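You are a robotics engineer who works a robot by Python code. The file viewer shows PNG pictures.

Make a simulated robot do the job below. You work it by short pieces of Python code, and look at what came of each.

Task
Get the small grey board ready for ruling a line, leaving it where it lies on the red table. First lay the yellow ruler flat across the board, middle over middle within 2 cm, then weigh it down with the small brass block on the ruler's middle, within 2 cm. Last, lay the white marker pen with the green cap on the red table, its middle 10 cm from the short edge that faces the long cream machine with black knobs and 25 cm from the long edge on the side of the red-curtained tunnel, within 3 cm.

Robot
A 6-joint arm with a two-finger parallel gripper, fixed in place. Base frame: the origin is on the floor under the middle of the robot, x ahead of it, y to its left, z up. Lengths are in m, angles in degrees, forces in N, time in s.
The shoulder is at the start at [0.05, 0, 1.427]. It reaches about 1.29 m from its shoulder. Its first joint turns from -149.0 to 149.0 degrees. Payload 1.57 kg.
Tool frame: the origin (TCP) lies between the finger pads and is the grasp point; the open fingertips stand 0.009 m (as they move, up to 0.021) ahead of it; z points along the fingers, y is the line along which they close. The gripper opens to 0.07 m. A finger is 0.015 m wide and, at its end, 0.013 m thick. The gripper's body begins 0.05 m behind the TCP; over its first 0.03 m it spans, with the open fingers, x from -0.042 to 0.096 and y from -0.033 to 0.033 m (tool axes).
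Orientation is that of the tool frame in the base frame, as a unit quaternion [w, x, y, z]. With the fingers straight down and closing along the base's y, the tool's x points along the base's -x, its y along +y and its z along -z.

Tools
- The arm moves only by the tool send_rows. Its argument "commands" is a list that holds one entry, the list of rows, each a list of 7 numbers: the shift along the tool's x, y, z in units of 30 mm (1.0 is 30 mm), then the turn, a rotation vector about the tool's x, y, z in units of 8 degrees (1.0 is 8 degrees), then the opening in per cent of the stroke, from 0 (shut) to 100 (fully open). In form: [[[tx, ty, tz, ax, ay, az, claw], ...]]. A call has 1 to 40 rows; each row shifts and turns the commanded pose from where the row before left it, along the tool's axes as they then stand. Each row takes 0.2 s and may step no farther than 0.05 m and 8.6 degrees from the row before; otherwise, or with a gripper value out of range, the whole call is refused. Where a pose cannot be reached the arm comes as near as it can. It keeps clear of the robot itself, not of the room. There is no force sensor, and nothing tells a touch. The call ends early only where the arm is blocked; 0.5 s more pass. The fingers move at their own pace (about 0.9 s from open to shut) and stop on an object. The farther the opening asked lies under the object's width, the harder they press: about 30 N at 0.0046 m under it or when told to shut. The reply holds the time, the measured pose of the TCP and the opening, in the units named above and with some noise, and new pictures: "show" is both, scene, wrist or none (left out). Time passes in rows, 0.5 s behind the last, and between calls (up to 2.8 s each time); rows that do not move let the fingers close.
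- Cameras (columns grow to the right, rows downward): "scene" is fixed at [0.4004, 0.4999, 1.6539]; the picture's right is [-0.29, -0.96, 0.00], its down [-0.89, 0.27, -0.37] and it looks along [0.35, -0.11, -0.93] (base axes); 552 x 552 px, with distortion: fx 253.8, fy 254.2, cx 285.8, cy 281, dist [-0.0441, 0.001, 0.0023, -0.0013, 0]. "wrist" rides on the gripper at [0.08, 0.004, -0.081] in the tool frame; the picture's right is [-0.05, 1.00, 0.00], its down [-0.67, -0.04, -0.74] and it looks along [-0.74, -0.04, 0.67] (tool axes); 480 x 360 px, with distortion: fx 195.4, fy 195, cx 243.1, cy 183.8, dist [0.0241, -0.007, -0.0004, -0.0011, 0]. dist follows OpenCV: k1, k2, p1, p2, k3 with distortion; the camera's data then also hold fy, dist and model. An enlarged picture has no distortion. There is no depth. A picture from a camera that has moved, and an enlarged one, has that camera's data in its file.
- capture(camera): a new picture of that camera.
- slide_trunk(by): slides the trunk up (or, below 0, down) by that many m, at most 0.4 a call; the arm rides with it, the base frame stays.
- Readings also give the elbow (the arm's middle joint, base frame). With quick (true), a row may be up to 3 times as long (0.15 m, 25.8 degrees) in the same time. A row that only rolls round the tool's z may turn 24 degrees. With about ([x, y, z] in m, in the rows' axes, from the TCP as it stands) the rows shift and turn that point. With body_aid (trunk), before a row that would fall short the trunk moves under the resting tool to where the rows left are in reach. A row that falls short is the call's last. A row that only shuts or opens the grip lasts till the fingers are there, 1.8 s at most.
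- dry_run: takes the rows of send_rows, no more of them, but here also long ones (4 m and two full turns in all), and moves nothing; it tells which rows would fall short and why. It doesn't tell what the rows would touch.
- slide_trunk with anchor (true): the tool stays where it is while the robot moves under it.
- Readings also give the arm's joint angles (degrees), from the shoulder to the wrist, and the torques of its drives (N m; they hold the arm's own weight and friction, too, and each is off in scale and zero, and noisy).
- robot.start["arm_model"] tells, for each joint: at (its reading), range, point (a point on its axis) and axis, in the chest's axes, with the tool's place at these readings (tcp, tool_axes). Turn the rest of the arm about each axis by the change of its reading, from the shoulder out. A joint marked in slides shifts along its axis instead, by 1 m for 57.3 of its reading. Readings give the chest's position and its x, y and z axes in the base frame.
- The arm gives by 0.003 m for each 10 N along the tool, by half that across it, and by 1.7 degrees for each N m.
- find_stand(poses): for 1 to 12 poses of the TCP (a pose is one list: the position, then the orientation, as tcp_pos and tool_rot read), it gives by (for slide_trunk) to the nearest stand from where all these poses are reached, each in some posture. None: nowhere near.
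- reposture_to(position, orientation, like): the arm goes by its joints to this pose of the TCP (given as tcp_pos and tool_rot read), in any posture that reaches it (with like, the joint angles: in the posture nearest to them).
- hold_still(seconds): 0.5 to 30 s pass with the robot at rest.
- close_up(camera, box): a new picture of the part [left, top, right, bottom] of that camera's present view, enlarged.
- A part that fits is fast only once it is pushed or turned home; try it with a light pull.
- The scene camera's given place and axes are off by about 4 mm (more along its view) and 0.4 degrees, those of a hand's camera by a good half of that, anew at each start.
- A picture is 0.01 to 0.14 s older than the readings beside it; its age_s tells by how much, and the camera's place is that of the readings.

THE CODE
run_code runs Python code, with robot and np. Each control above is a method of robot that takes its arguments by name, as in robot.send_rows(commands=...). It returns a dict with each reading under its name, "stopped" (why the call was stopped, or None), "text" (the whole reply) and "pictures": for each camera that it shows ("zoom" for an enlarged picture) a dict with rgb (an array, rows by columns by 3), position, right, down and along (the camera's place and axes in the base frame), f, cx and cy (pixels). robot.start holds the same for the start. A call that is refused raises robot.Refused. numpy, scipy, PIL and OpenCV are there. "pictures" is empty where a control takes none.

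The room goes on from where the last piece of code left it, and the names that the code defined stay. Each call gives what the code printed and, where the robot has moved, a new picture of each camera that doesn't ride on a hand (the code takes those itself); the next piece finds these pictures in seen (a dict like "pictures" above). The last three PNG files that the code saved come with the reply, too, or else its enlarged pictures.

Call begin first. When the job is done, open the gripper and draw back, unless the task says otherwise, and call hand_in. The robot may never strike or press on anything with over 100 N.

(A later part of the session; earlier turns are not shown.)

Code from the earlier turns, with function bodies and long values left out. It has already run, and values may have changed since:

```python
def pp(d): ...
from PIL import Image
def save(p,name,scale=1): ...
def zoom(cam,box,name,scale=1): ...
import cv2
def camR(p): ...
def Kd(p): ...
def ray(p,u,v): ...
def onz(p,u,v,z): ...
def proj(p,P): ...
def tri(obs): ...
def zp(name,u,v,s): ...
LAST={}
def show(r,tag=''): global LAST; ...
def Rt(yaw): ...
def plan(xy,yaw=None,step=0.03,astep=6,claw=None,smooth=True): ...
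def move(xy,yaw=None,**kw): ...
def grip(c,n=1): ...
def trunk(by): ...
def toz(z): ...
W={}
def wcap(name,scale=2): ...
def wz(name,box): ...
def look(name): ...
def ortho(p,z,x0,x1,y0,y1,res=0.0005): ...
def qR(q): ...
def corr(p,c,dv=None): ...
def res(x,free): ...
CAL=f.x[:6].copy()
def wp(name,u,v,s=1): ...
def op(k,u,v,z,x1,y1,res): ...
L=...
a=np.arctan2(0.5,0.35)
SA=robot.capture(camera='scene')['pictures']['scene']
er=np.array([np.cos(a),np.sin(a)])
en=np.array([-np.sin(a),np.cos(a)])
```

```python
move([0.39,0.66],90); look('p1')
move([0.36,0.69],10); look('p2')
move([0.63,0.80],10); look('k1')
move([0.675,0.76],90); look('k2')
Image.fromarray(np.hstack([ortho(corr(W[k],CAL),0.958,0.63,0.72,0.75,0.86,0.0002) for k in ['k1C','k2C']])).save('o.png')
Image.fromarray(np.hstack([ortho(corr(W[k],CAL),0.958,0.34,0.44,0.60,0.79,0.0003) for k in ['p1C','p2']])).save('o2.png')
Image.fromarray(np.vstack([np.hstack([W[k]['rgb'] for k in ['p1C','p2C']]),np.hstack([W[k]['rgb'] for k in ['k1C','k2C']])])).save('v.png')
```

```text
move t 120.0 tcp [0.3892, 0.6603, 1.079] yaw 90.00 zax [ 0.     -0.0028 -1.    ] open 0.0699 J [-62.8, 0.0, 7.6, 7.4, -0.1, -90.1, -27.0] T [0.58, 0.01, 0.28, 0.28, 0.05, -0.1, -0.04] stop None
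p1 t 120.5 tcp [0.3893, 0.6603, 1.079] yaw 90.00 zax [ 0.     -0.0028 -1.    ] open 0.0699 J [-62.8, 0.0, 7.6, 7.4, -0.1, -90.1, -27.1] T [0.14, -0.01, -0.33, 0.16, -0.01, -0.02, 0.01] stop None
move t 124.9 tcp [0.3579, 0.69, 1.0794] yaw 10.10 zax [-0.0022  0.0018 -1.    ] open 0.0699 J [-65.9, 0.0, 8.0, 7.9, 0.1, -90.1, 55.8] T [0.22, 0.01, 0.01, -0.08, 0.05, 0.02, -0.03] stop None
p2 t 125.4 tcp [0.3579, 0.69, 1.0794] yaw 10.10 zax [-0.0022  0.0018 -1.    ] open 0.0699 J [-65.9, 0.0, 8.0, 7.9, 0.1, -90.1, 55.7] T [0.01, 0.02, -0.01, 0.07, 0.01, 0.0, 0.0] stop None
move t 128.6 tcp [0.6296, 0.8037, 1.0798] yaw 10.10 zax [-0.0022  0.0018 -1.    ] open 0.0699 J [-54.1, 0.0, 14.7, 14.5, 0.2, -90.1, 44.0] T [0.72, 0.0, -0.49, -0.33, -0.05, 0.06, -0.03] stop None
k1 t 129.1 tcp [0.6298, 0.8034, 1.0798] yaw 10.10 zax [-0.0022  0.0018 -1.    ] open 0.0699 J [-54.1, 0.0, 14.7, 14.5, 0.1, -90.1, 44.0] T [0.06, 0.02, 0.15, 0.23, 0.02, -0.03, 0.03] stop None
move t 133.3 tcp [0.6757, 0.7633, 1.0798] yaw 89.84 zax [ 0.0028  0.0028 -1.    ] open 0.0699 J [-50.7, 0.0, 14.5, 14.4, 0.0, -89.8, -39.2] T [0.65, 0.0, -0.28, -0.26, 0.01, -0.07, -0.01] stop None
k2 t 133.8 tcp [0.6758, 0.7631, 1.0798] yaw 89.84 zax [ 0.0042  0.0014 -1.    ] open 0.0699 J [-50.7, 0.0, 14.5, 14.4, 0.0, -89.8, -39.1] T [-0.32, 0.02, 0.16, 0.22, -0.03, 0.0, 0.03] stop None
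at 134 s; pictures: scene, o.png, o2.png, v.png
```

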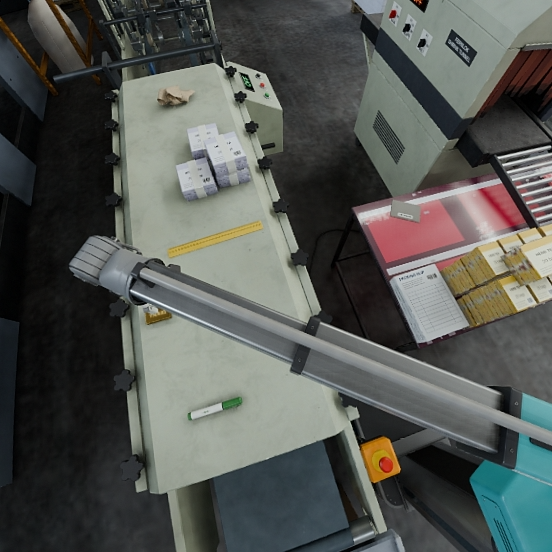

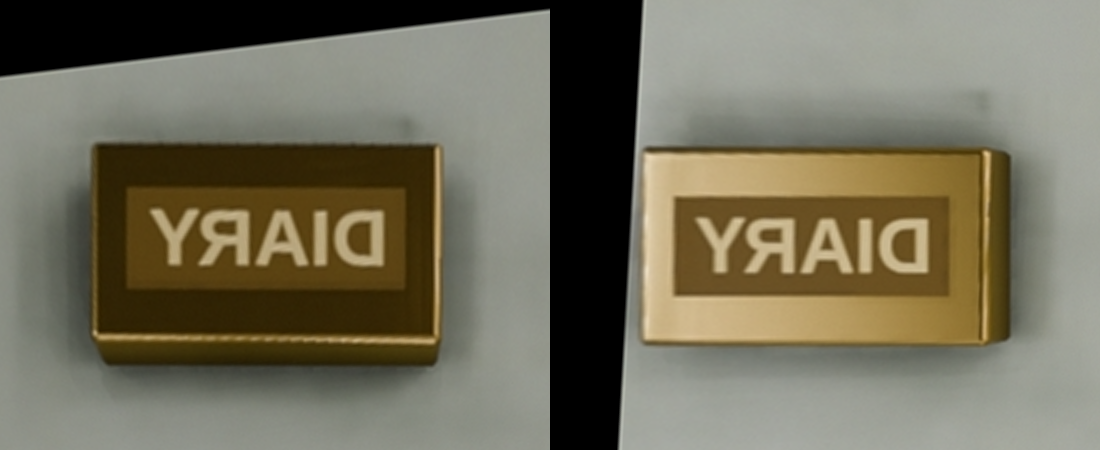

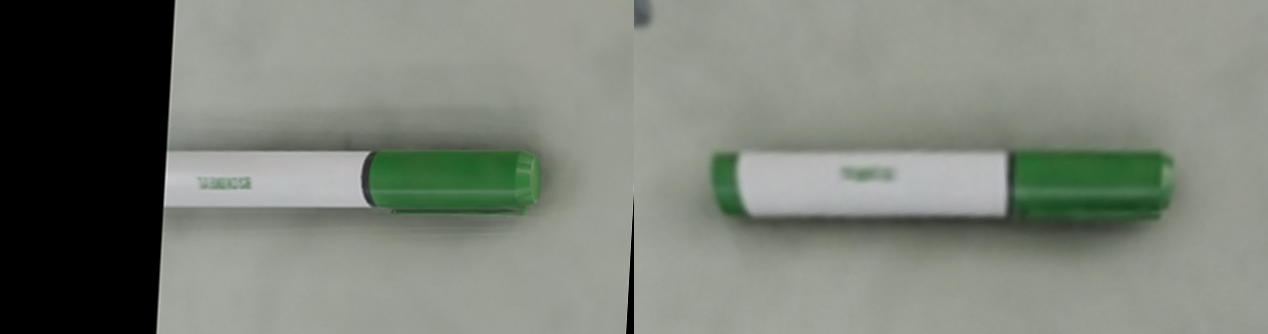

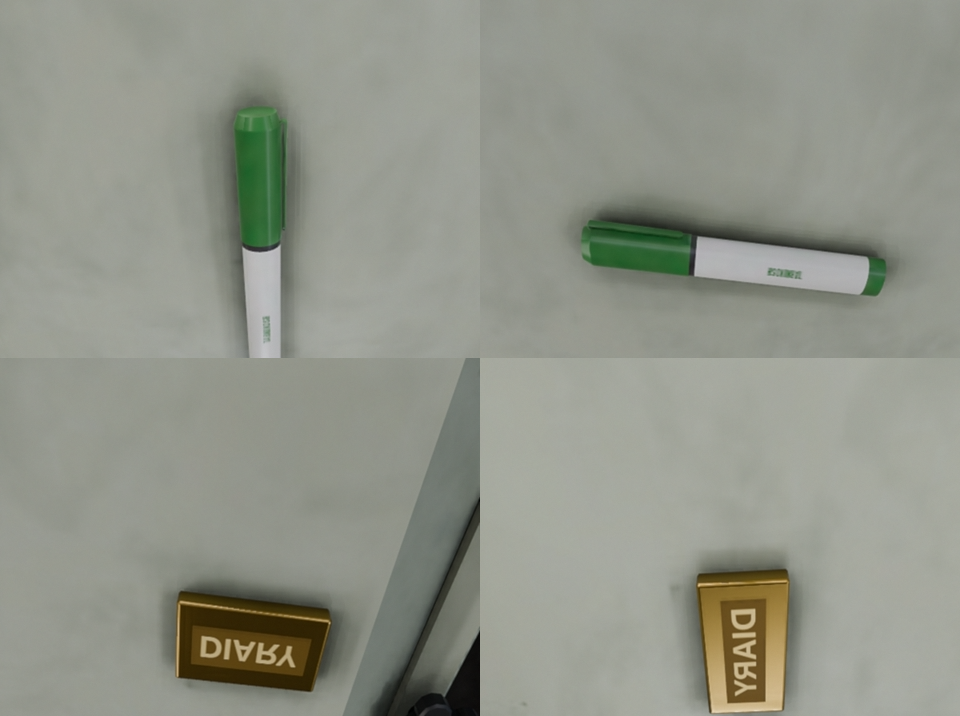

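```python
move([0.867,0.620],92.9)
grip(62,2)
toz(0.985)
show(robot.hold_still(seconds=0.5))
p=wz('g1',[170,100,310,205]); save(p,'g1.png',2); wcap('g1w')
Image.fromarray(ortho(corr(W['g1'],CAL),0.950,0.82,0.915,0.58,0.70,0.00015)).save('o.png')
```

```text
move t 136.5 tcp [0.8664, 0.6205, 1.0807] yaw 92.92 zax [-0.0028 -0.0001 -1.    ] open 0.0699 J [-37.3, 0.0, 15.7, 15.6, 0.1, -90.1, -55.7] T [0.08, 0.01, 0.19, -0.08, -0.11, 0.05, -0.01] stop None
grip t 137.4 tcp [0.8666, 0.6205, 1.0807] yaw 92.92 zax [-0.0028 -0.0001 -1.    ] open 0.0429 J [-37.3, 0.0, 15.7, 15.6, 0.1, -90.1, -55.7] T [-0.17, 0.05, -0.07, 0.09, -0.04, -0.01, 0.01] stop None
trunk t 139.0 tcp [0.8663, 0.6203, 0.9841] yaw 92.92 zax [-0.0028 -0.0001 -1.    ] open 0.0429 J [-37.2, 0.0, 15.7, 15.6, 0.1, -90.1, -55.7] T [0.15, 0.01, 0.11, -0.03, -0.02, -0.01, 0.01] stop None
 t 139.5 tcp [0.8667, 0.6208, 0.985] yaw 92.92 zax [-0.0028 -0.0001 -1.    ] open 0.0429 J [-37.3, 0.0, 15.7, 15.6, 0.1, -90.1, -55.7] T [-0.17, -0.03, 0.3, -0.16, -0.03, -0.01, 0.03] stop None
at 140 s; pictures: scene, g1.png, g1w.png, o.png
```

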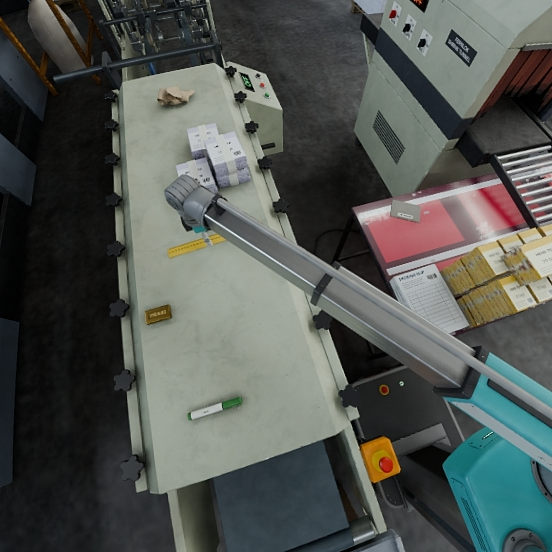

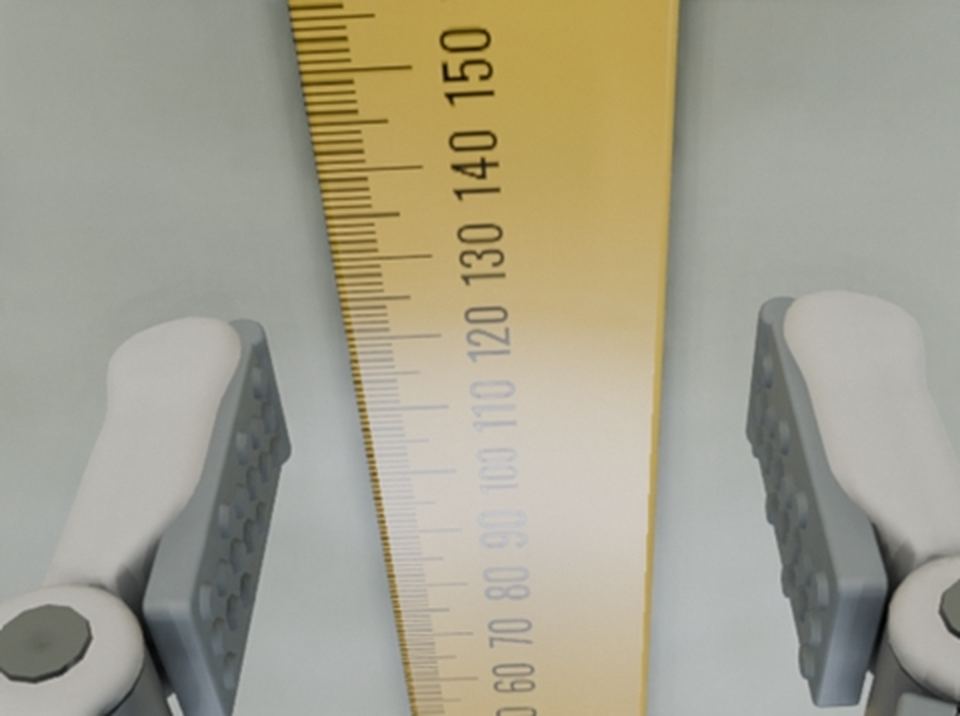

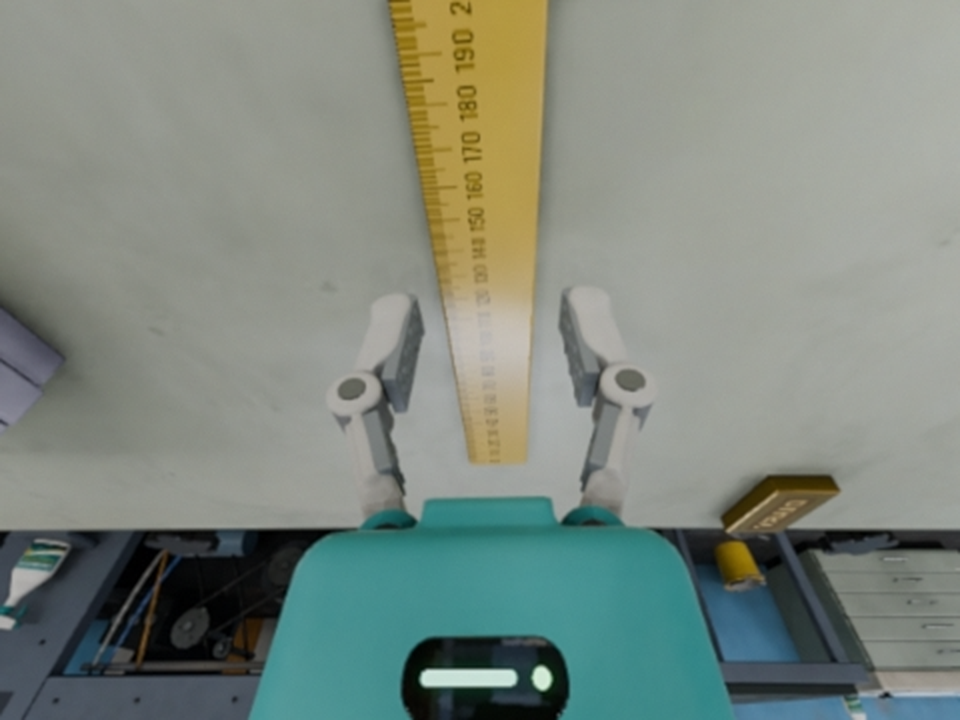

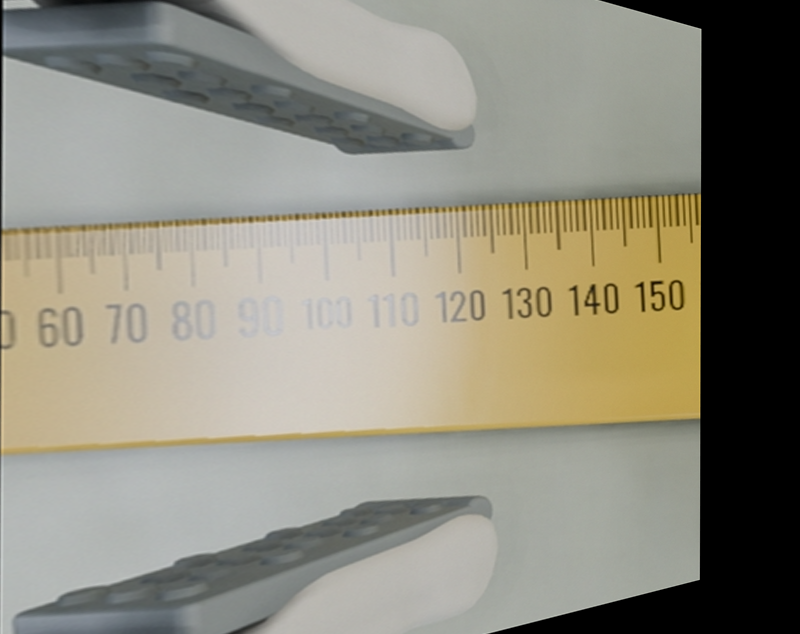

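```python
grip(58,2)
toz(0.972)
def snap(): 
    return wz('tmp',[195,85,295,160])
def camh(p,ref,mask=None):
    # height change from homography-free estimate: ortho on z=0.95 with fixed camera pose, then scale fit
    pass
seq=[]
def rec():
    r=robot.hold_still(seconds=0.5); global LAST; LAST=r
    p=snap(); seq.append((r,p))
    g=cv2.cvtColor(p['rgb'],cv2.COLOR_RGB2GRAY).astype(np.float32)
    sh=None
    if len(seq)>1:
        g0=cv2.cvtColor(seq[-2][1]['rgb'],cv2.COLOR_RGB2GRAY).astype(np.float32)
        t=g0[150:260,170:280]; m=cv2.matchTemplate(g[130:290,160:290],t,cv2.TM_CCOEFF_NORMED)
        m=cv2.resize(m,None,fx=10,fy=10,interpolation=cv2.INTER_CUBIC); j=np.unravel_index(m.argmax(),m.shape); sh=((j[0]+.5)/10-.5-20,(j[1]+.5)/10-.5-10)
    print('tcp',r['tcp_pos'],'chest',r['chest position'][2],'d %.4f'%(r['chest position'][2]-r['tcp_pos'][2]),'open',r['opening'],'T',r['joint torques'][4:],'shift',sh)
rec()
for i in range(4):
    robot.slide_trunk(by=-0.0015); rec()
save(seq[-1][1],'g2.png',2)
p=wz('g3',[170,100,310,205]); save(p,'g3.png',2)
```

```text
grip t 140.5 tcp [0.867, 0.6209, 0.985] yaw 92.92 zax [-0.0028 -0.0001 -1.    ] open 0.04 J [-37.3, 0.0, 15.7, 15.6, 0.1, -90.1, -55.7] T [-0.04, 0.02, 0.04, -0.13, -0.02, -0.01, 0.01] stop None
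trunk t 141.2 tcp [0.866, 0.6209, 0.9703] yaw 92.92 zax [-0.0028 -0.0001 -1.    ] open 0.04 J [-37.3, 0.0, 15.7, 15.6, 0.1, -90.1, -55.7] T [0.16, 0.0, 0.11, -0.18, -0.02, -0.02, 0.01] stop None
tcp [0.866, 0.6209, 0.9707] chest 1.1561 d 0.1854 open 0.04 T [-0.02, 0.01, 0.02] shift None
tcp [0.8668, 0.6212, 0.9702] chest 1.1555 d 0.1853 open 0.04 T [-0.02, 0.0, 0.01] shift (np.float64(5.649999999999999), np.float64(0.75))
tcp [0.8663, 0.621, 0.9676] chest 1.1539 d 0.1863 open 0.04 T [-0.02, -0.03, 0.0] shift (np.float64(5.649999999999999), np.float64(1.3499999999999996))
tcp [0.8672, 0.6197, 0.9667] chest 1.1525 d 0.1858 open 0.04 T [-0.02, -0.02, 0.01] shift (np.float64(13.149999999999999), np.float64(-0.8499999999999996))
tcp [0.8653, 0.6205, 0.9653] chest 1.1506 d 0.1853 open 0.04 T [-0.03, 0.0, 0.02] shift (np.float64(8.45), np.float64(-2.4499999999999993))
at 146 s; pictures: scene, g2.png, g3.png
```

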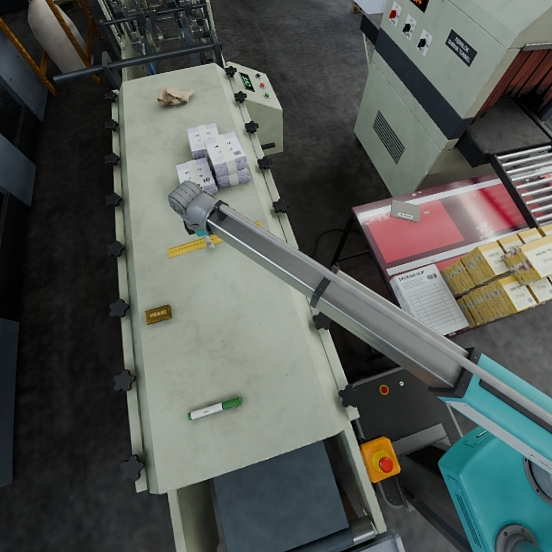

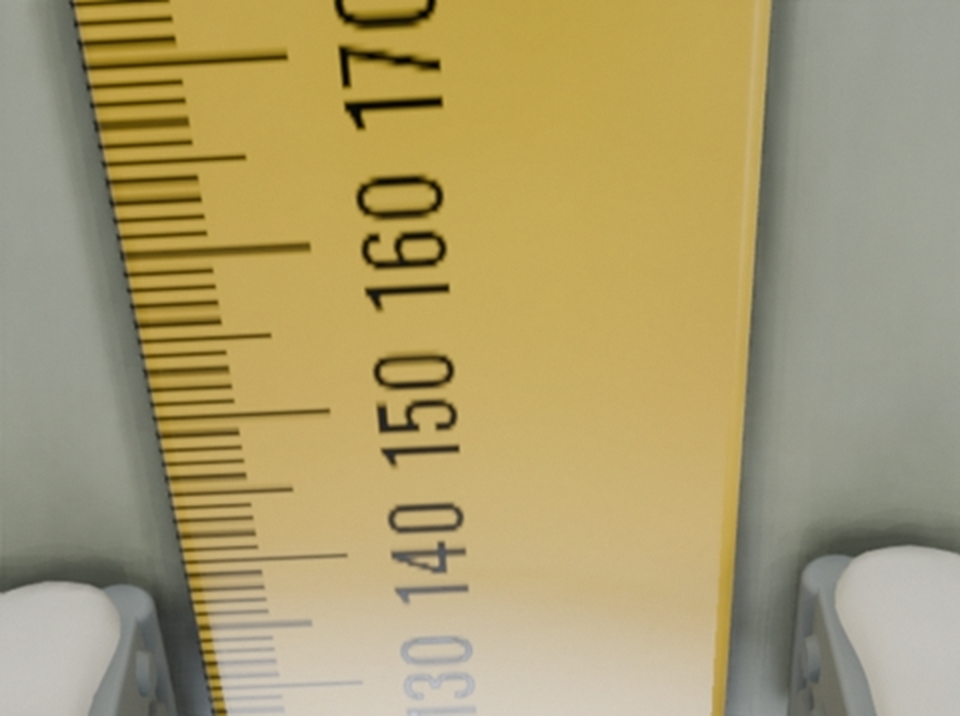

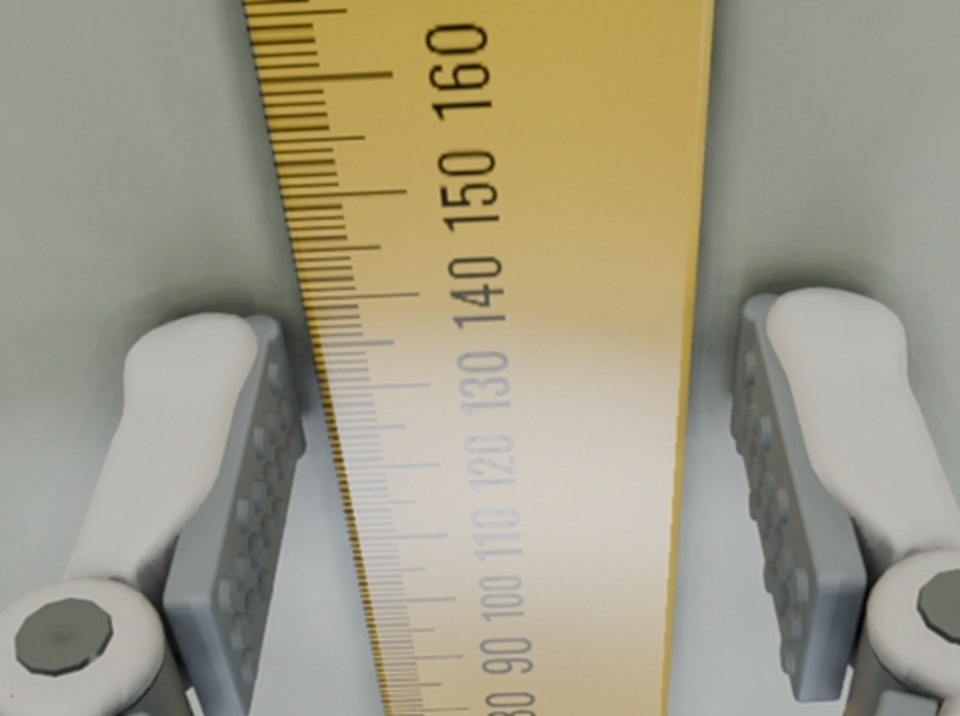

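```python
REFP=corr(seq[0][1],CAL)
def height(p):
    q=dict(p); 
    for k in ('position','right','down','along'): q[k]=REFP[k]
    f=lambda pp_: cv2.GaussianBlur(cv2.cvtColor(ortho(pp_,0.95,0.852,0.886,0.583,0.616,0.0001),cv2.COLOR_RGB2GRAY).astype(np.float32),(0,0),2)
    hp=lambda g: g-cv2.GaussianBlur(g,(0,0),15)
    A=hp(f(REFP));B=hp(f(q))
    best=None
    for tx in (0,-20,-40,-60,-80):
        try:
            M=np.array([[1,0,tx],[0,1,0]],np.float32)
            m=np.zeros(A.shape,np.uint8);m[:]=255
            cc,M=cv2.findTransformECC(A[30:-30,110:-30].copy(),B,M+np.array([[0,0,110],[0,0,30]],np.float32),cv2.MOTION_AFFINE,(3,200,1e-6),None,1)
            if best is None or cc>best[0]: best=(cc,M)
        except Exception as e: pass
    cc,M=best; s=np.sqrt(np.linalg.det(M[:,:2])); H=REFP['position'][2]-0.95
    return round(cc,3),round(float((H/s-H)*1000),2)
for r,p in seq: print(r['chest position'][2],height(p))
for i in range(2):
    robot.slide_trunk(by=-0.001); rec(); print(height(seq[-1][1]))
p=wz('g3',[170,100,310,205]); save(p,'g3.png',2)
```

```text
1.1561 (1.0, 0.0)
1.1555 (0.566, -1.41)
1.1539 (0.397, -1.33)
1.1525 (0.105, -45.92)
1.1506 (0.999, -5.96)
tcp [0.8654, 0.6205, 0.9653] chest 1.1506 d 0.1853 open 0.04 T [-0.02, -0.02, 0.01] shift (np.float64(0.05000000000000071), np.float64(0.15000000000000036))
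(0.998, -5.95)
tcp [0.8657, 0.6198, 0.9629] chest 1.1482 d 0.1853 open 0.0406 T [-0.04, -0.19, 0.01] shift (np.float64(5.850000000000001), np.float64(-1.5500000000000007))
(0.404, -7.6)
at 148 s; pictures: scene, g3.png
```

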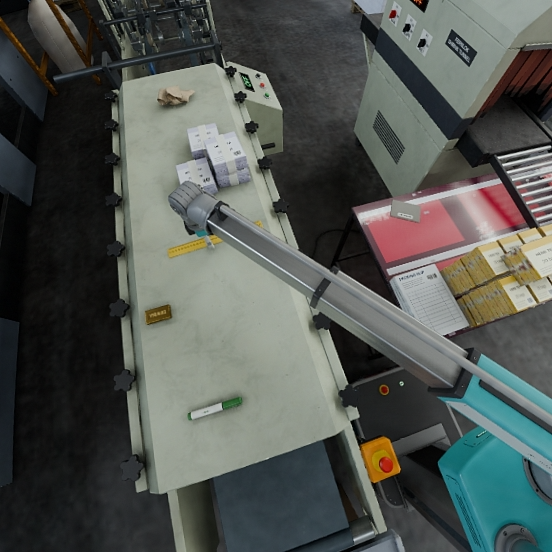

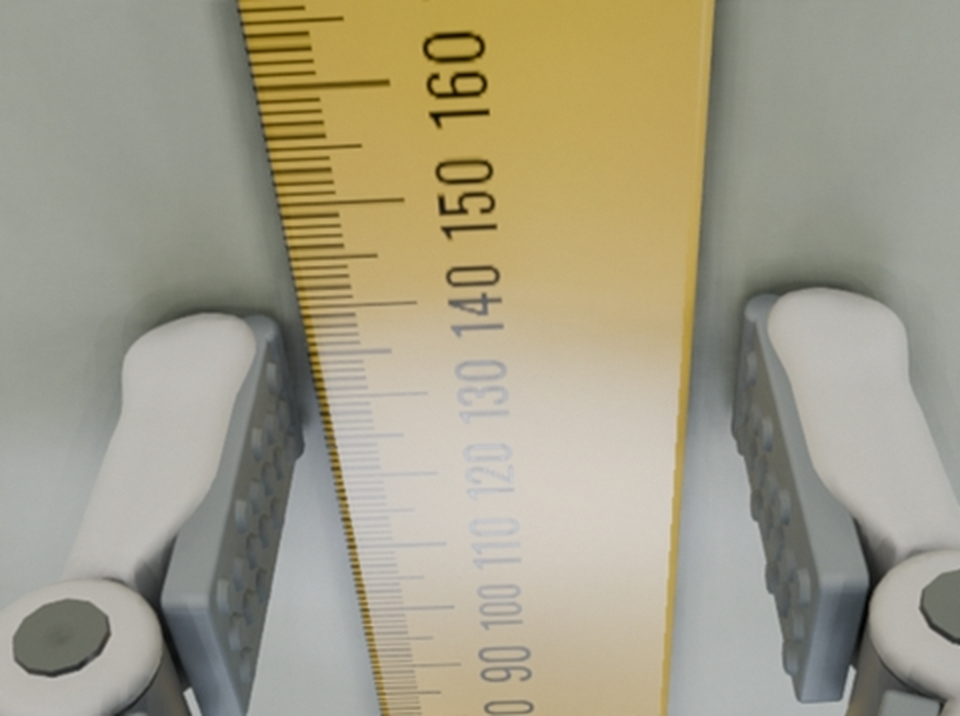

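```python
robot.slide_trunk(by=0.0012); rec()
grip(50,2)
grip(38,3)
rec()
p=wz('g4',[170,100,310,205]); save(p,'g4.png',2)
```

```text
tcp [0.8659, 0.6194, 0.9639] chest 1.1513 d 0.1874 open 0.0398 T [-0.03, -0.02, 0.01] shift (np.float64(-3.3500000000000014), np.float64(1.4499999999999993))
grip t 150.2 tcp [0.866, 0.6194, 0.9641] yaw 92.92 zax [ 0. -0. -1.] open 0.0353 J [-37.3, 0.0, 15.7, 15.6, 0.0, -90.0, -55.7] T [-1.78, 0.02, -0.72, -0.61, 0.24, -0.19, 0.0] stop None
grip t 151.4 tcp [0.8655, 0.6195, 0.9644] yaw 92.92 zax [ 0. -0. -1.] open 0.0341 J [-37.3, 0.0, 15.7, 15.6, 0.0, -90.0, -55.6] T [-0.5, 0.01, -0.8, -0.71, 0.04, -0.19, 0.02] stop None
tcp [0.8654, 0.6195, 0.9644] chest 1.1513 d 0.1869 open 0.0341 T [0.05, -0.19, 0.01] shift (np.float64(-3.75), np.float64(6.649999999999999))
at 152 s; pictures: scene, g4.png
```

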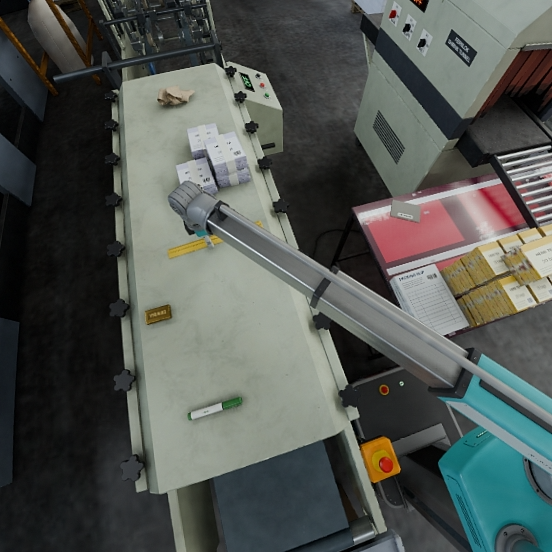

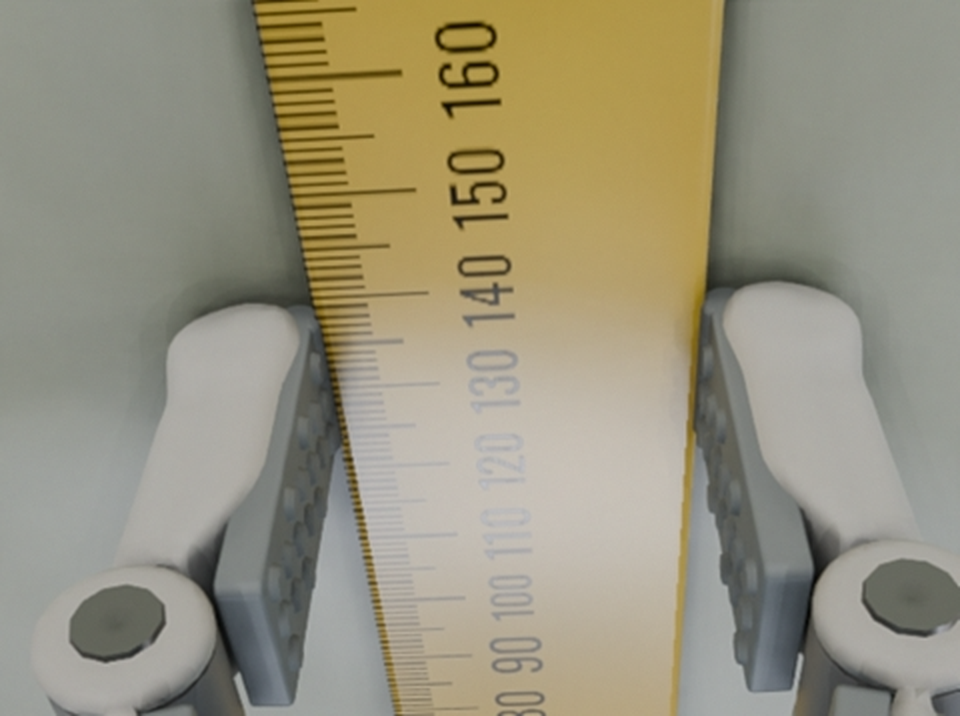

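```python
trunk(0.005); trunk(0.012)
rec()
p=wz('g5',[170,100,310,205]); save(p,'g5.png',2); wcap('g5w')
zoom('scene',[155,190,275,280],'z4',1.6)
```

```text
trunk t 152.6 tcp [0.8659, 0.6203, 0.9683] yaw 92.92 zax [ 0. -0. -1.] open 0.0341 J [-37.3, 0.0, 15.7, 15.6, 0.0, -90.0, -55.6] T [-0.21, 0.02, 0.68, 0.71, -0.03, 0.06, 0.02] stop None
trunk t 153.4 tcp [0.8667, 0.6214, 0.98] yaw 92.92 zax [ 0. -0. -1.] open 0.0341 J [-37.3, 0.0, 15.7, 15.6, 0.0, -90.0, -55.6] T [0.19, 0.01, -0.05, -0.03, -0.02, -0.07, 0.0] stop None
tcp [0.8666, 0.6213, 0.9801] chest 1.1681 d 0.1880 open 0.0341 T [-0.02, -0.01, 0.03] shift (np.float64(-0.05000000000000071), np.float64(0.05000000000000071))
at 154 s; pictures: scene, g5.png, g5w.png, z4.png
```

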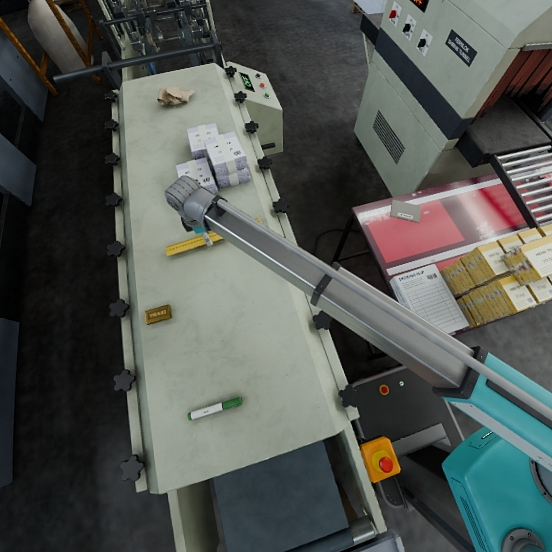

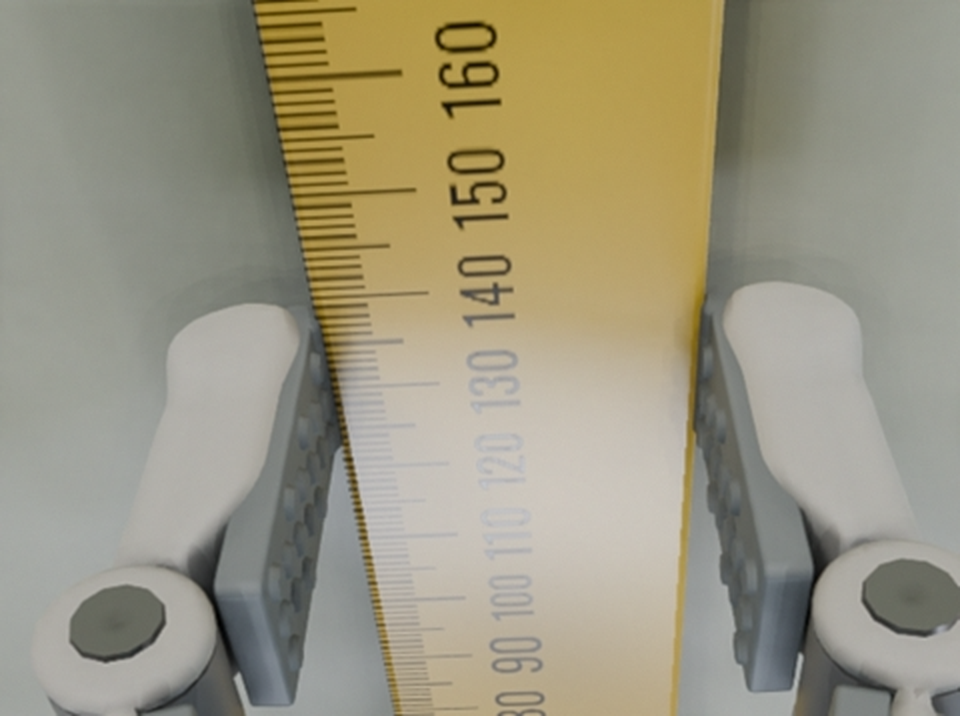

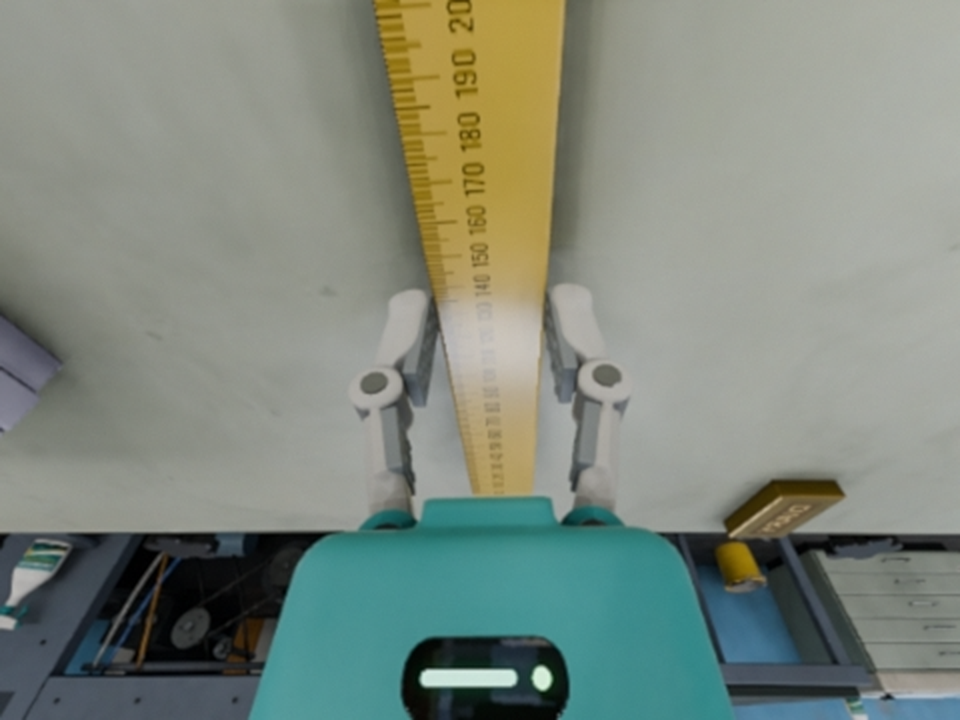

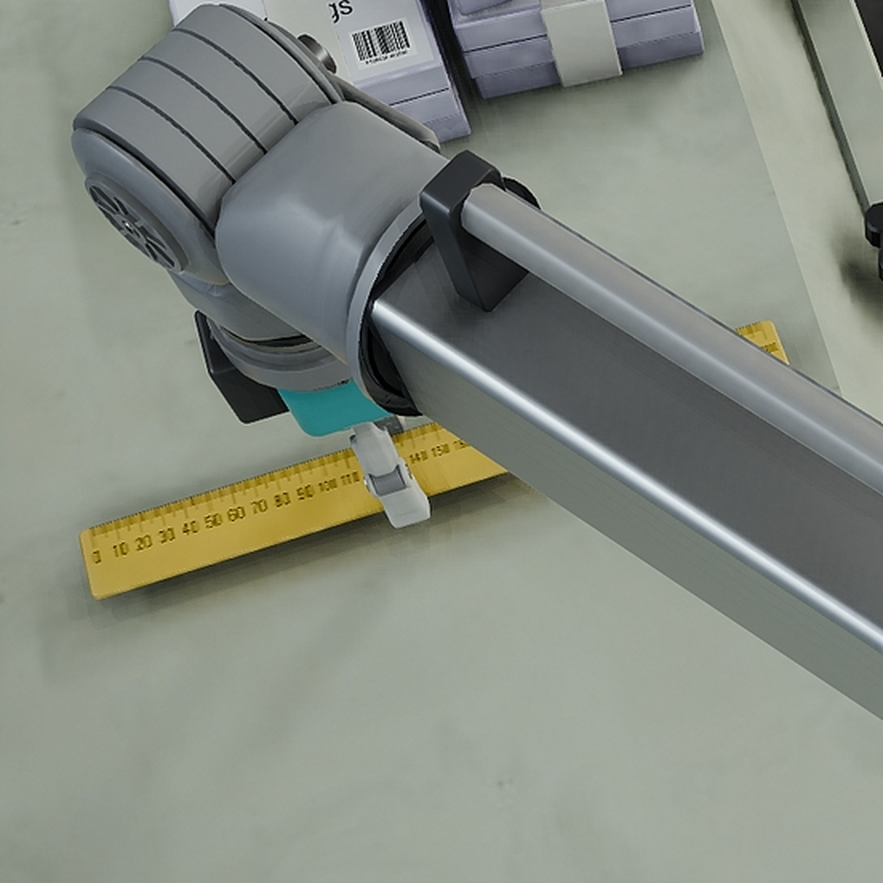

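```python
p=corr(W['g5'],CAL); R=qR(p['q'])
for uv in [(416,190),(300,197),(714,176)]:
    P=onz(p,uv[0]/2,uv[1]/2,p['tcp'][2]-0.0143); print(R.T@(P-p['tcp']))
toz(1.07)
move([0.84,0.25],80,step=0.025)
move([0.9554,-0.2407],58.1,step=0.025)
rec(); wcap('c1')
```

```text
[ 0.0186 -0.0077  0.0143]
[ 0.0184 -0.0172  0.0143]
[0.0186 0.0164 0.0143]
trunk t 155.5 tcp [0.8664, 0.6221, 1.0711] yaw 92.92 zax [ 0. -0. -1.] open 0.0341 J [-37.3, 0.0, 15.7, 15.6, 0.0, -90.0, -55.6] T [-0.22, 0.02, -0.17, 0.21, -0.02, -0.08, 0.0] stop None
move t 160.4 tcp [0.8398, 0.25, 1.071] yaw 80.18 zax [ 0.  0. -1.] open 0.0269 J [-17.6, 0.0, 10.0, 9.9, 0.0, -90.0, -62.5] T [-0.19, 0.01, 0.08, 0.23, -0.06, -0.03, -0.01] stop None
move t 167.0 tcp [0.9558, -0.2383, 1.0712] yaw 58.41 zax [ 0.0015  0.0054 -1.    ] open 0.0269 J [14.8, 0.0, 13.2, 13.0, 0.2, -90.0, -73.3] T [-0.45, 0.01, -0.27, -0.31, -0.07, 0.04, 0.02] stop None
tcp [0.9557, -0.2382, 1.0712] chest 1.2574 d 0.1862 open 0.0269 T [-0.02, -0.01, 0.01] shift (np.float64(1.5500000000000007), np.float64(-10.35))
at 167 s; pictures: scene, c1.png
```

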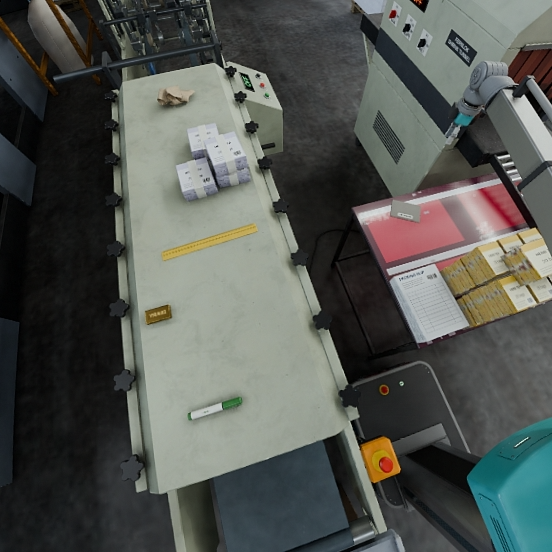

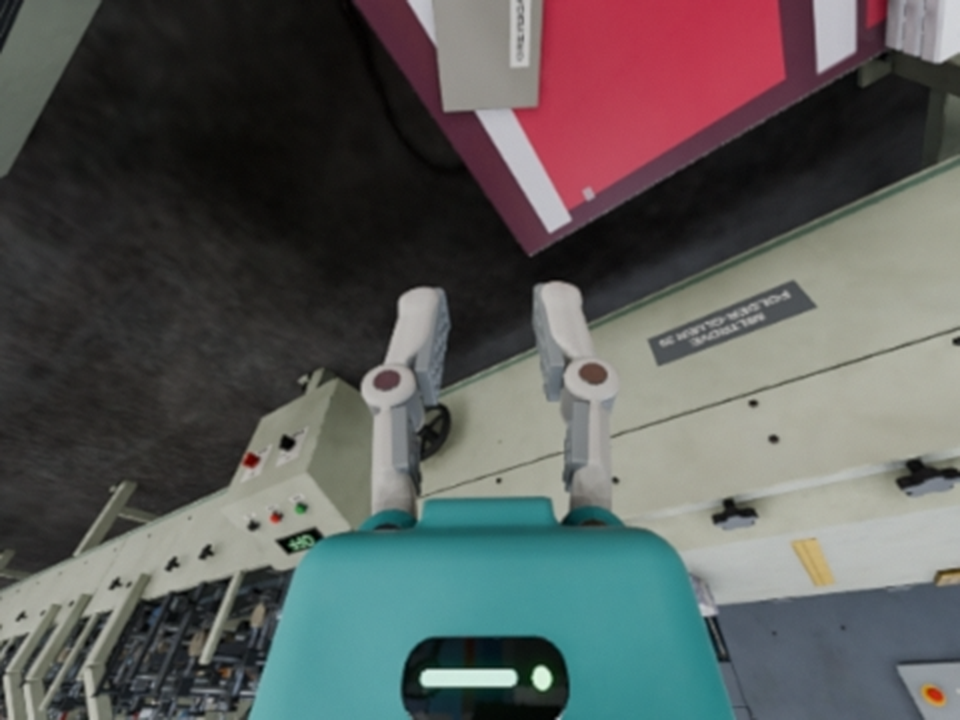

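```python
grip(100,1)
move([0.84,0.25],80)
move([0.862,0.52],92.9); look('r1')
move([0.862,0.60],92.9); look('r2')
move([0.83,0.60],0); look('r3')
Image.fromarray(np.vstack([ortho(corr(W[k],CAL),0.95,0.825,0.905,0.43,0.81,0.0004) for k in ['r1C','r2C','r3C','r3']])).save('o.png')
```

```text
grip t 168.4 tcp [0.956, -0.2382, 1.0712] yaw 58.41 zax [ 0.0015  0.0054 -1.    ] open 0.0703 J [14.8, 0.0, 13.2, 13.1, 0.2, -90.0, -73.3] T [0.05, 0.02, -0.12, -0.03, -0.03, 0.02, 0.01] stop None
move t 174.0 tcp [0.8384, 0.2517, 1.0709] yaw 80.34 zax [ 0.0011 -0.0043 -1.    ] open 0.0703 J [-17.7, 0.0, 10.0, 9.9, -0.1, -90.0, -62.6] T [-0.62, -0.01, 0.08, 0.17, 0.0, -0.06, 0.03] stop None
move t 177.2 tcp [0.8607, 0.5214, 1.0698] yaw 92.92 zax [ 0.003  -0.0056 -1.    ] open 0.0703 J [-32.8, 0.0, 13.9, 13.8, -0.3, -90.0, -60.2] T [0.26, 0.01, -0.13, -0.08, 0.03, 0.07, 0.03] stop None
r1 t 177.7 tcp [0.8609, 0.5212, 1.0698] yaw 92.92 zax [ 0.0015 -0.0042 -1.    ] open 0.0703 J [-32.8, 0.0, 13.9, 13.8, -0.3, -90.0, -60.2] T [0.44, 0.01, -0.12, 0.0, -0.03, -0.01, 0.02] stop None
move t 178.9 tcp [0.8605, 0.6011, 1.0718] yaw 92.92 zax [ 0.003  -0.0056 -1.    ] open 0.0703 J [-36.6, 0.0, 15.2, 15.1, -0.3, -90.1, -56.4] T [0.2, 0.03, -0.46, -0.39, 0.04, 0.06, 0.03] stop None
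r2 t 179.4 tcp [0.8602, 0.6013, 1.0722] yaw 92.92 zax [ 0.0015 -0.0042 -1.    ] open 0.0703 J [-36.6, 0.0, 15.2, 15.1, -0.3, -90.0, -56.5] T [0.32, 0.03, -0.13, -0.05, -0.01, 0.0, 0.0] stop None
move t 184.5 tcp [0.8288, 0.601, 1.0713] yaw 0.00 zax [-0.004  0.002 -1.   ] open 0.0703 J [-37.6, 0.0, 14.5, 14.4, 0.1, -90.1, 37.6] T [0.44, 0.02, 0.06, 0.21, 0.02, -0.07, 0.05] stop None
r3 t 185.0 tcp [0.8289, 0.6009, 1.0713] yaw 0.00 zax [-0.004  0.002 -1.   ] open 0.0703 J [-37.6, 0.0, 14.5, 14.4, 0.1, -90.1, 37.6] T [0.13, 0.03, -0.03, 0.1, 0.02, -0.03, -0.01] stop None
at 185 s; pictures: scene, o.png
```

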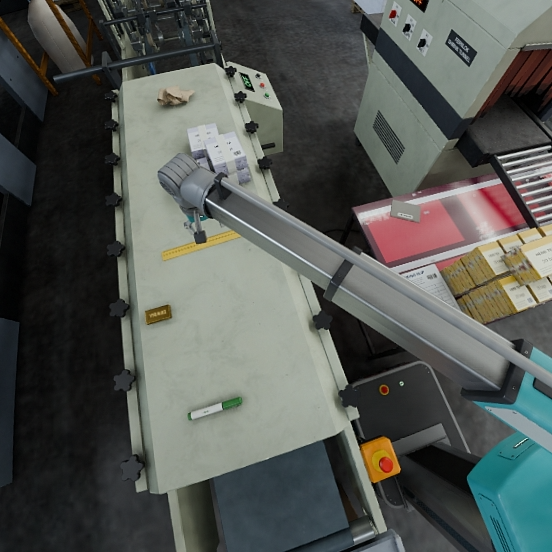

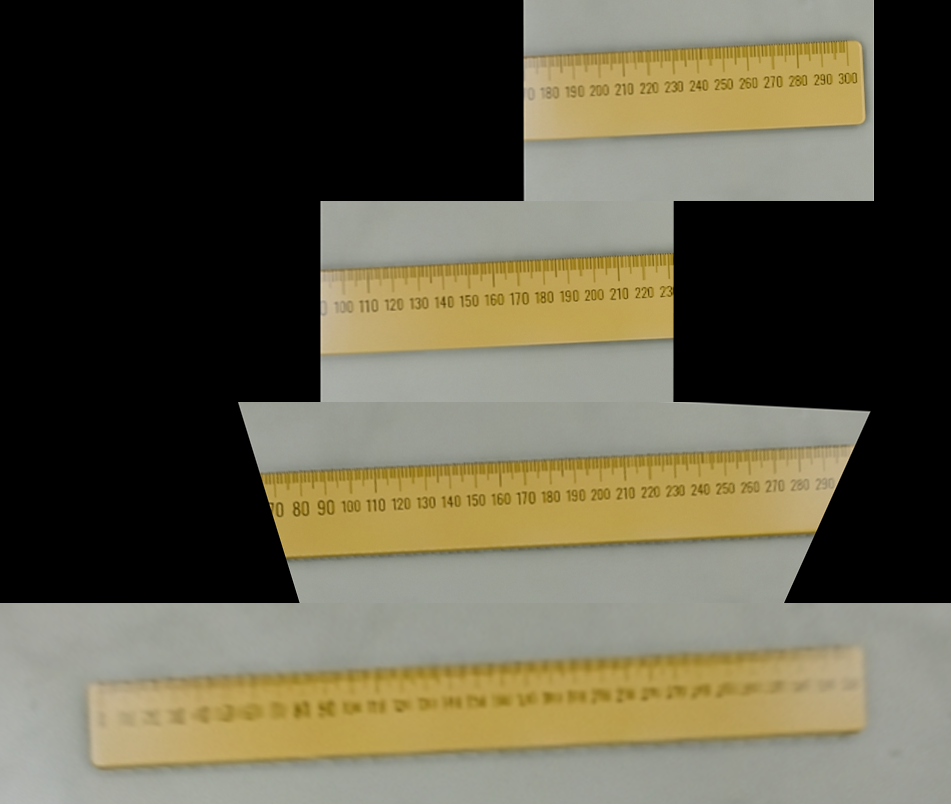

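```python
move([0.8638,0.6205],92.7)
grip(58,2)
toz(0.975)
rec()
p=wz('g1',[170,100,310,205]); save(p,'g1.png',2)
Image.fromarray(ortho(corr(W['g1'],CAL),0.950,0.82,0.915,0.58,0.70,0.00015)).save('o.png')
```

```text
move t 190.2 tcp [0.8632, 0.6208, 1.0715] yaw 93.08 zax [ 0. -0. -1.] open 0.0703 J [-37.4, 0.0, 15.6, 15.5, 0.0, -90.0, -55.6] T [-0.31, 0.04, 0.28, 0.2, 0.0, -0.03, 0.02] stop None
grip t 191.1 tcp [0.8632, 0.6212, 1.0715] yaw 93.08 zax [ 0. -0. -1.] open 0.0408 J [-37.4, 0.0, 15.6, 15.5, 0.0, -90.0, -55.6] T [-0.03, 0.04, 0.03, -0.05, -0.02, -0.01, 0.01] stop None
trunk t 192.5 tcp [0.8635, 0.6218, 0.9728] yaw 93.08 zax [ 0. -0. -1.] open 0.0408 J [-37.4, 0.0, 15.6, 15.5, 0.0, -90.0, -55.6] T [-0.04, 0.04, -0.56, -0.68, -0.01, -0.04, 0.01] stop None
tcp [0.8625, 0.622, 0.9744] chest 1.162 d 0.1876 open 0.0408 T [-0.02, 0.0, 0.01] shift (np.float64(23.15), np.float64(10.350000000000001))
at 193 s; pictures: scene, g1.png, o.png
```

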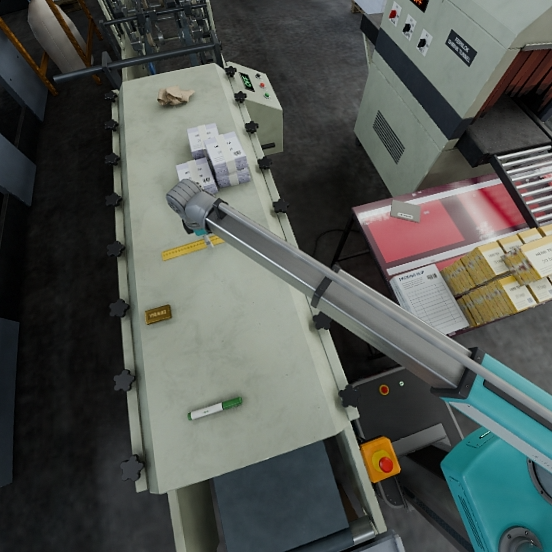

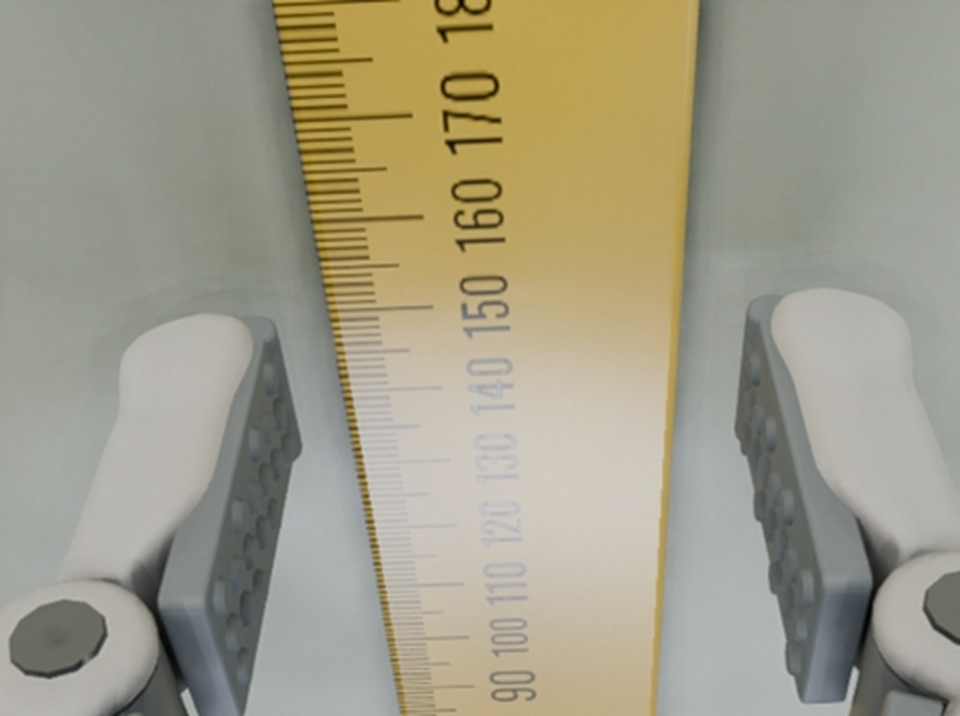

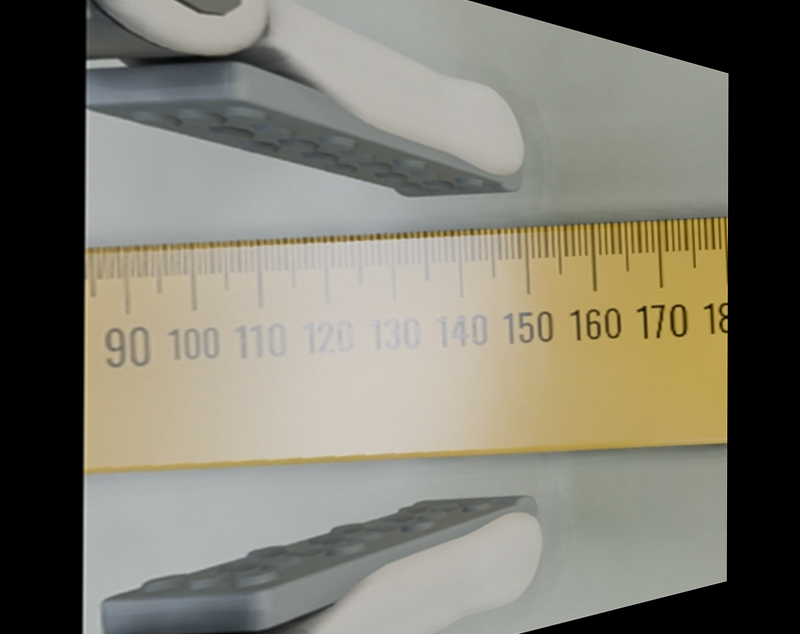

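```python
toz(0.968); rec()
toz(0.9642); rec()
grip(50,2)
grip(0,3); rec()
p=wz('g4',[170,100,310,205]); save(p,'g4.png',2)
trunk(0.006); rec()
show(robot.hold_still(seconds=6)); rec()
grip(0,2); rec()
p=wz('g5',[170,100,310,205]); save(p,'g5.png',2)
```

```text
trunk t 193.7 tcp [0.8625, 0.6203, 0.967] yaw 92.92 zax [ 0. -0. -1.] open 0.0408 J [-37.4, 0.0, 15.6, 15.5, 0.0, -90.0, -55.6] T [-0.35, 0.0, 0.21, 0.32, -0.02, -0.03, 0.04] stop None
tcp [0.8624, 0.6204, 0.9674] chest 1.1536 d 0.1862 open 0.0408 T [-0.02, -0.01, 0.01] shift (np.float64(4.449999999999999), np.float64(-2.55))
trunk t 194.9 tcp [0.8626, 0.6216, 0.9646] yaw 92.92 zax [ 0. -0. -1.] open 0.0408 J [-37.4, 0.0, 15.6, 15.5, 0.0, -90.0, -55.6] T [0.2, -0.01, 0.09, 0.17, -0.02, -0.02, 0.01] stop None
tcp [0.8626, 0.6216, 0.9647] chest 1.1514 d 0.1867 open 0.0408 T [-0.04, -0.01, 0.01] shift (np.float64(13.649999999999999), np.float64(0.6500000000000004))
grip t 196.2 tcp [0.8627, 0.6216, 0.9647] yaw 92.92 zax [ 0. -0. -1.] open 0.0347 J [-37.4, 0.0, 15.6, 15.5, 0.0, -90.0, -55.6] T [-0.11, 0.02, 0.0, 0.07, -0.02, 0.0, 0.01] stop None
grip t 197.3 tcp [0.8629, 0.6217, 0.9648] yaw 92.92 zax [ 0. -0. -1.] open 0.0341 J [-37.4, 0.0, 15.6, 15.5, 0.0, -90.0, -55.6] T [-0.08, 0.02, -0.39, -0.24, -0.03, -0.08, 0.01] stop None
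tcp [0.8629, 0.6216, 0.9648] chest 1.1514 d 0.1866 open 0.0341 T [-0.04, -0.09, 0.02] shift (np.float64(-1.6499999999999986), np.float64(6.050000000000001))
trunk t 198.5 tcp [0.8624, 0.6205, 0.971] yaw 92.92 zax [ 0. -0. -1.] open 0.0341 J [-37.4, 0.0, 15.6, 15.5, 0.0, -90.0, -55.6] T [0.33, -0.02, -0.12, -0.04, 0.0, 0.05, -0.01] stop None
tcp [0.8625, 0.6205, 0.9706] chest 1.1571 d 0.1865 open 0.0341 T [-0.02, -0.01, 0.01] shift (np.float64(-0.05000000000000071), np.float64(0.05000000000000071))
 t 205.0 tcp [0.8625, 0.6205, 0.9706] yaw 92.92 zax [ 0. -0. -1.] open 0.0341 J [-37.4, 0.0, 15.6, 15.5, 0.0, -90.0, -55.6] T [-0.25, 0.02, -0.15, -0.12, -0.02, -0.02, 0.02] stop None
tcp [0.8625, 0.6205, 0.9706] chest 1.1572 d 0.1866 open 0.0341 T [0.0, -0.01, 0.02] shift (np.float64(-0.05000000000000071), np.float64(-0.05000000000000071))
grip t 206.0 tcp [0.8625, 0.6205, 0.9706] yaw 92.92 zax [ 0. -0. -1.] open 0.0341 J [-37.4, 0.0, 15.6, 15.5, 0.0, -90.0, -55.6] T [0.01, 0.02, -0.25, -0.06, -0.02, -0.02, 0.02] stop None
tcp [0.8625, 0.6205, 0.9706] chest 1.1572 d 0.1866 open 0.0341 T [-0.02, -0.03, 0.01] shift (np.float64(-0.05000000000000071), np.float64(-0.05000000000000071))
at 207 s; pictures: scene, g4.png, g5.png
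```

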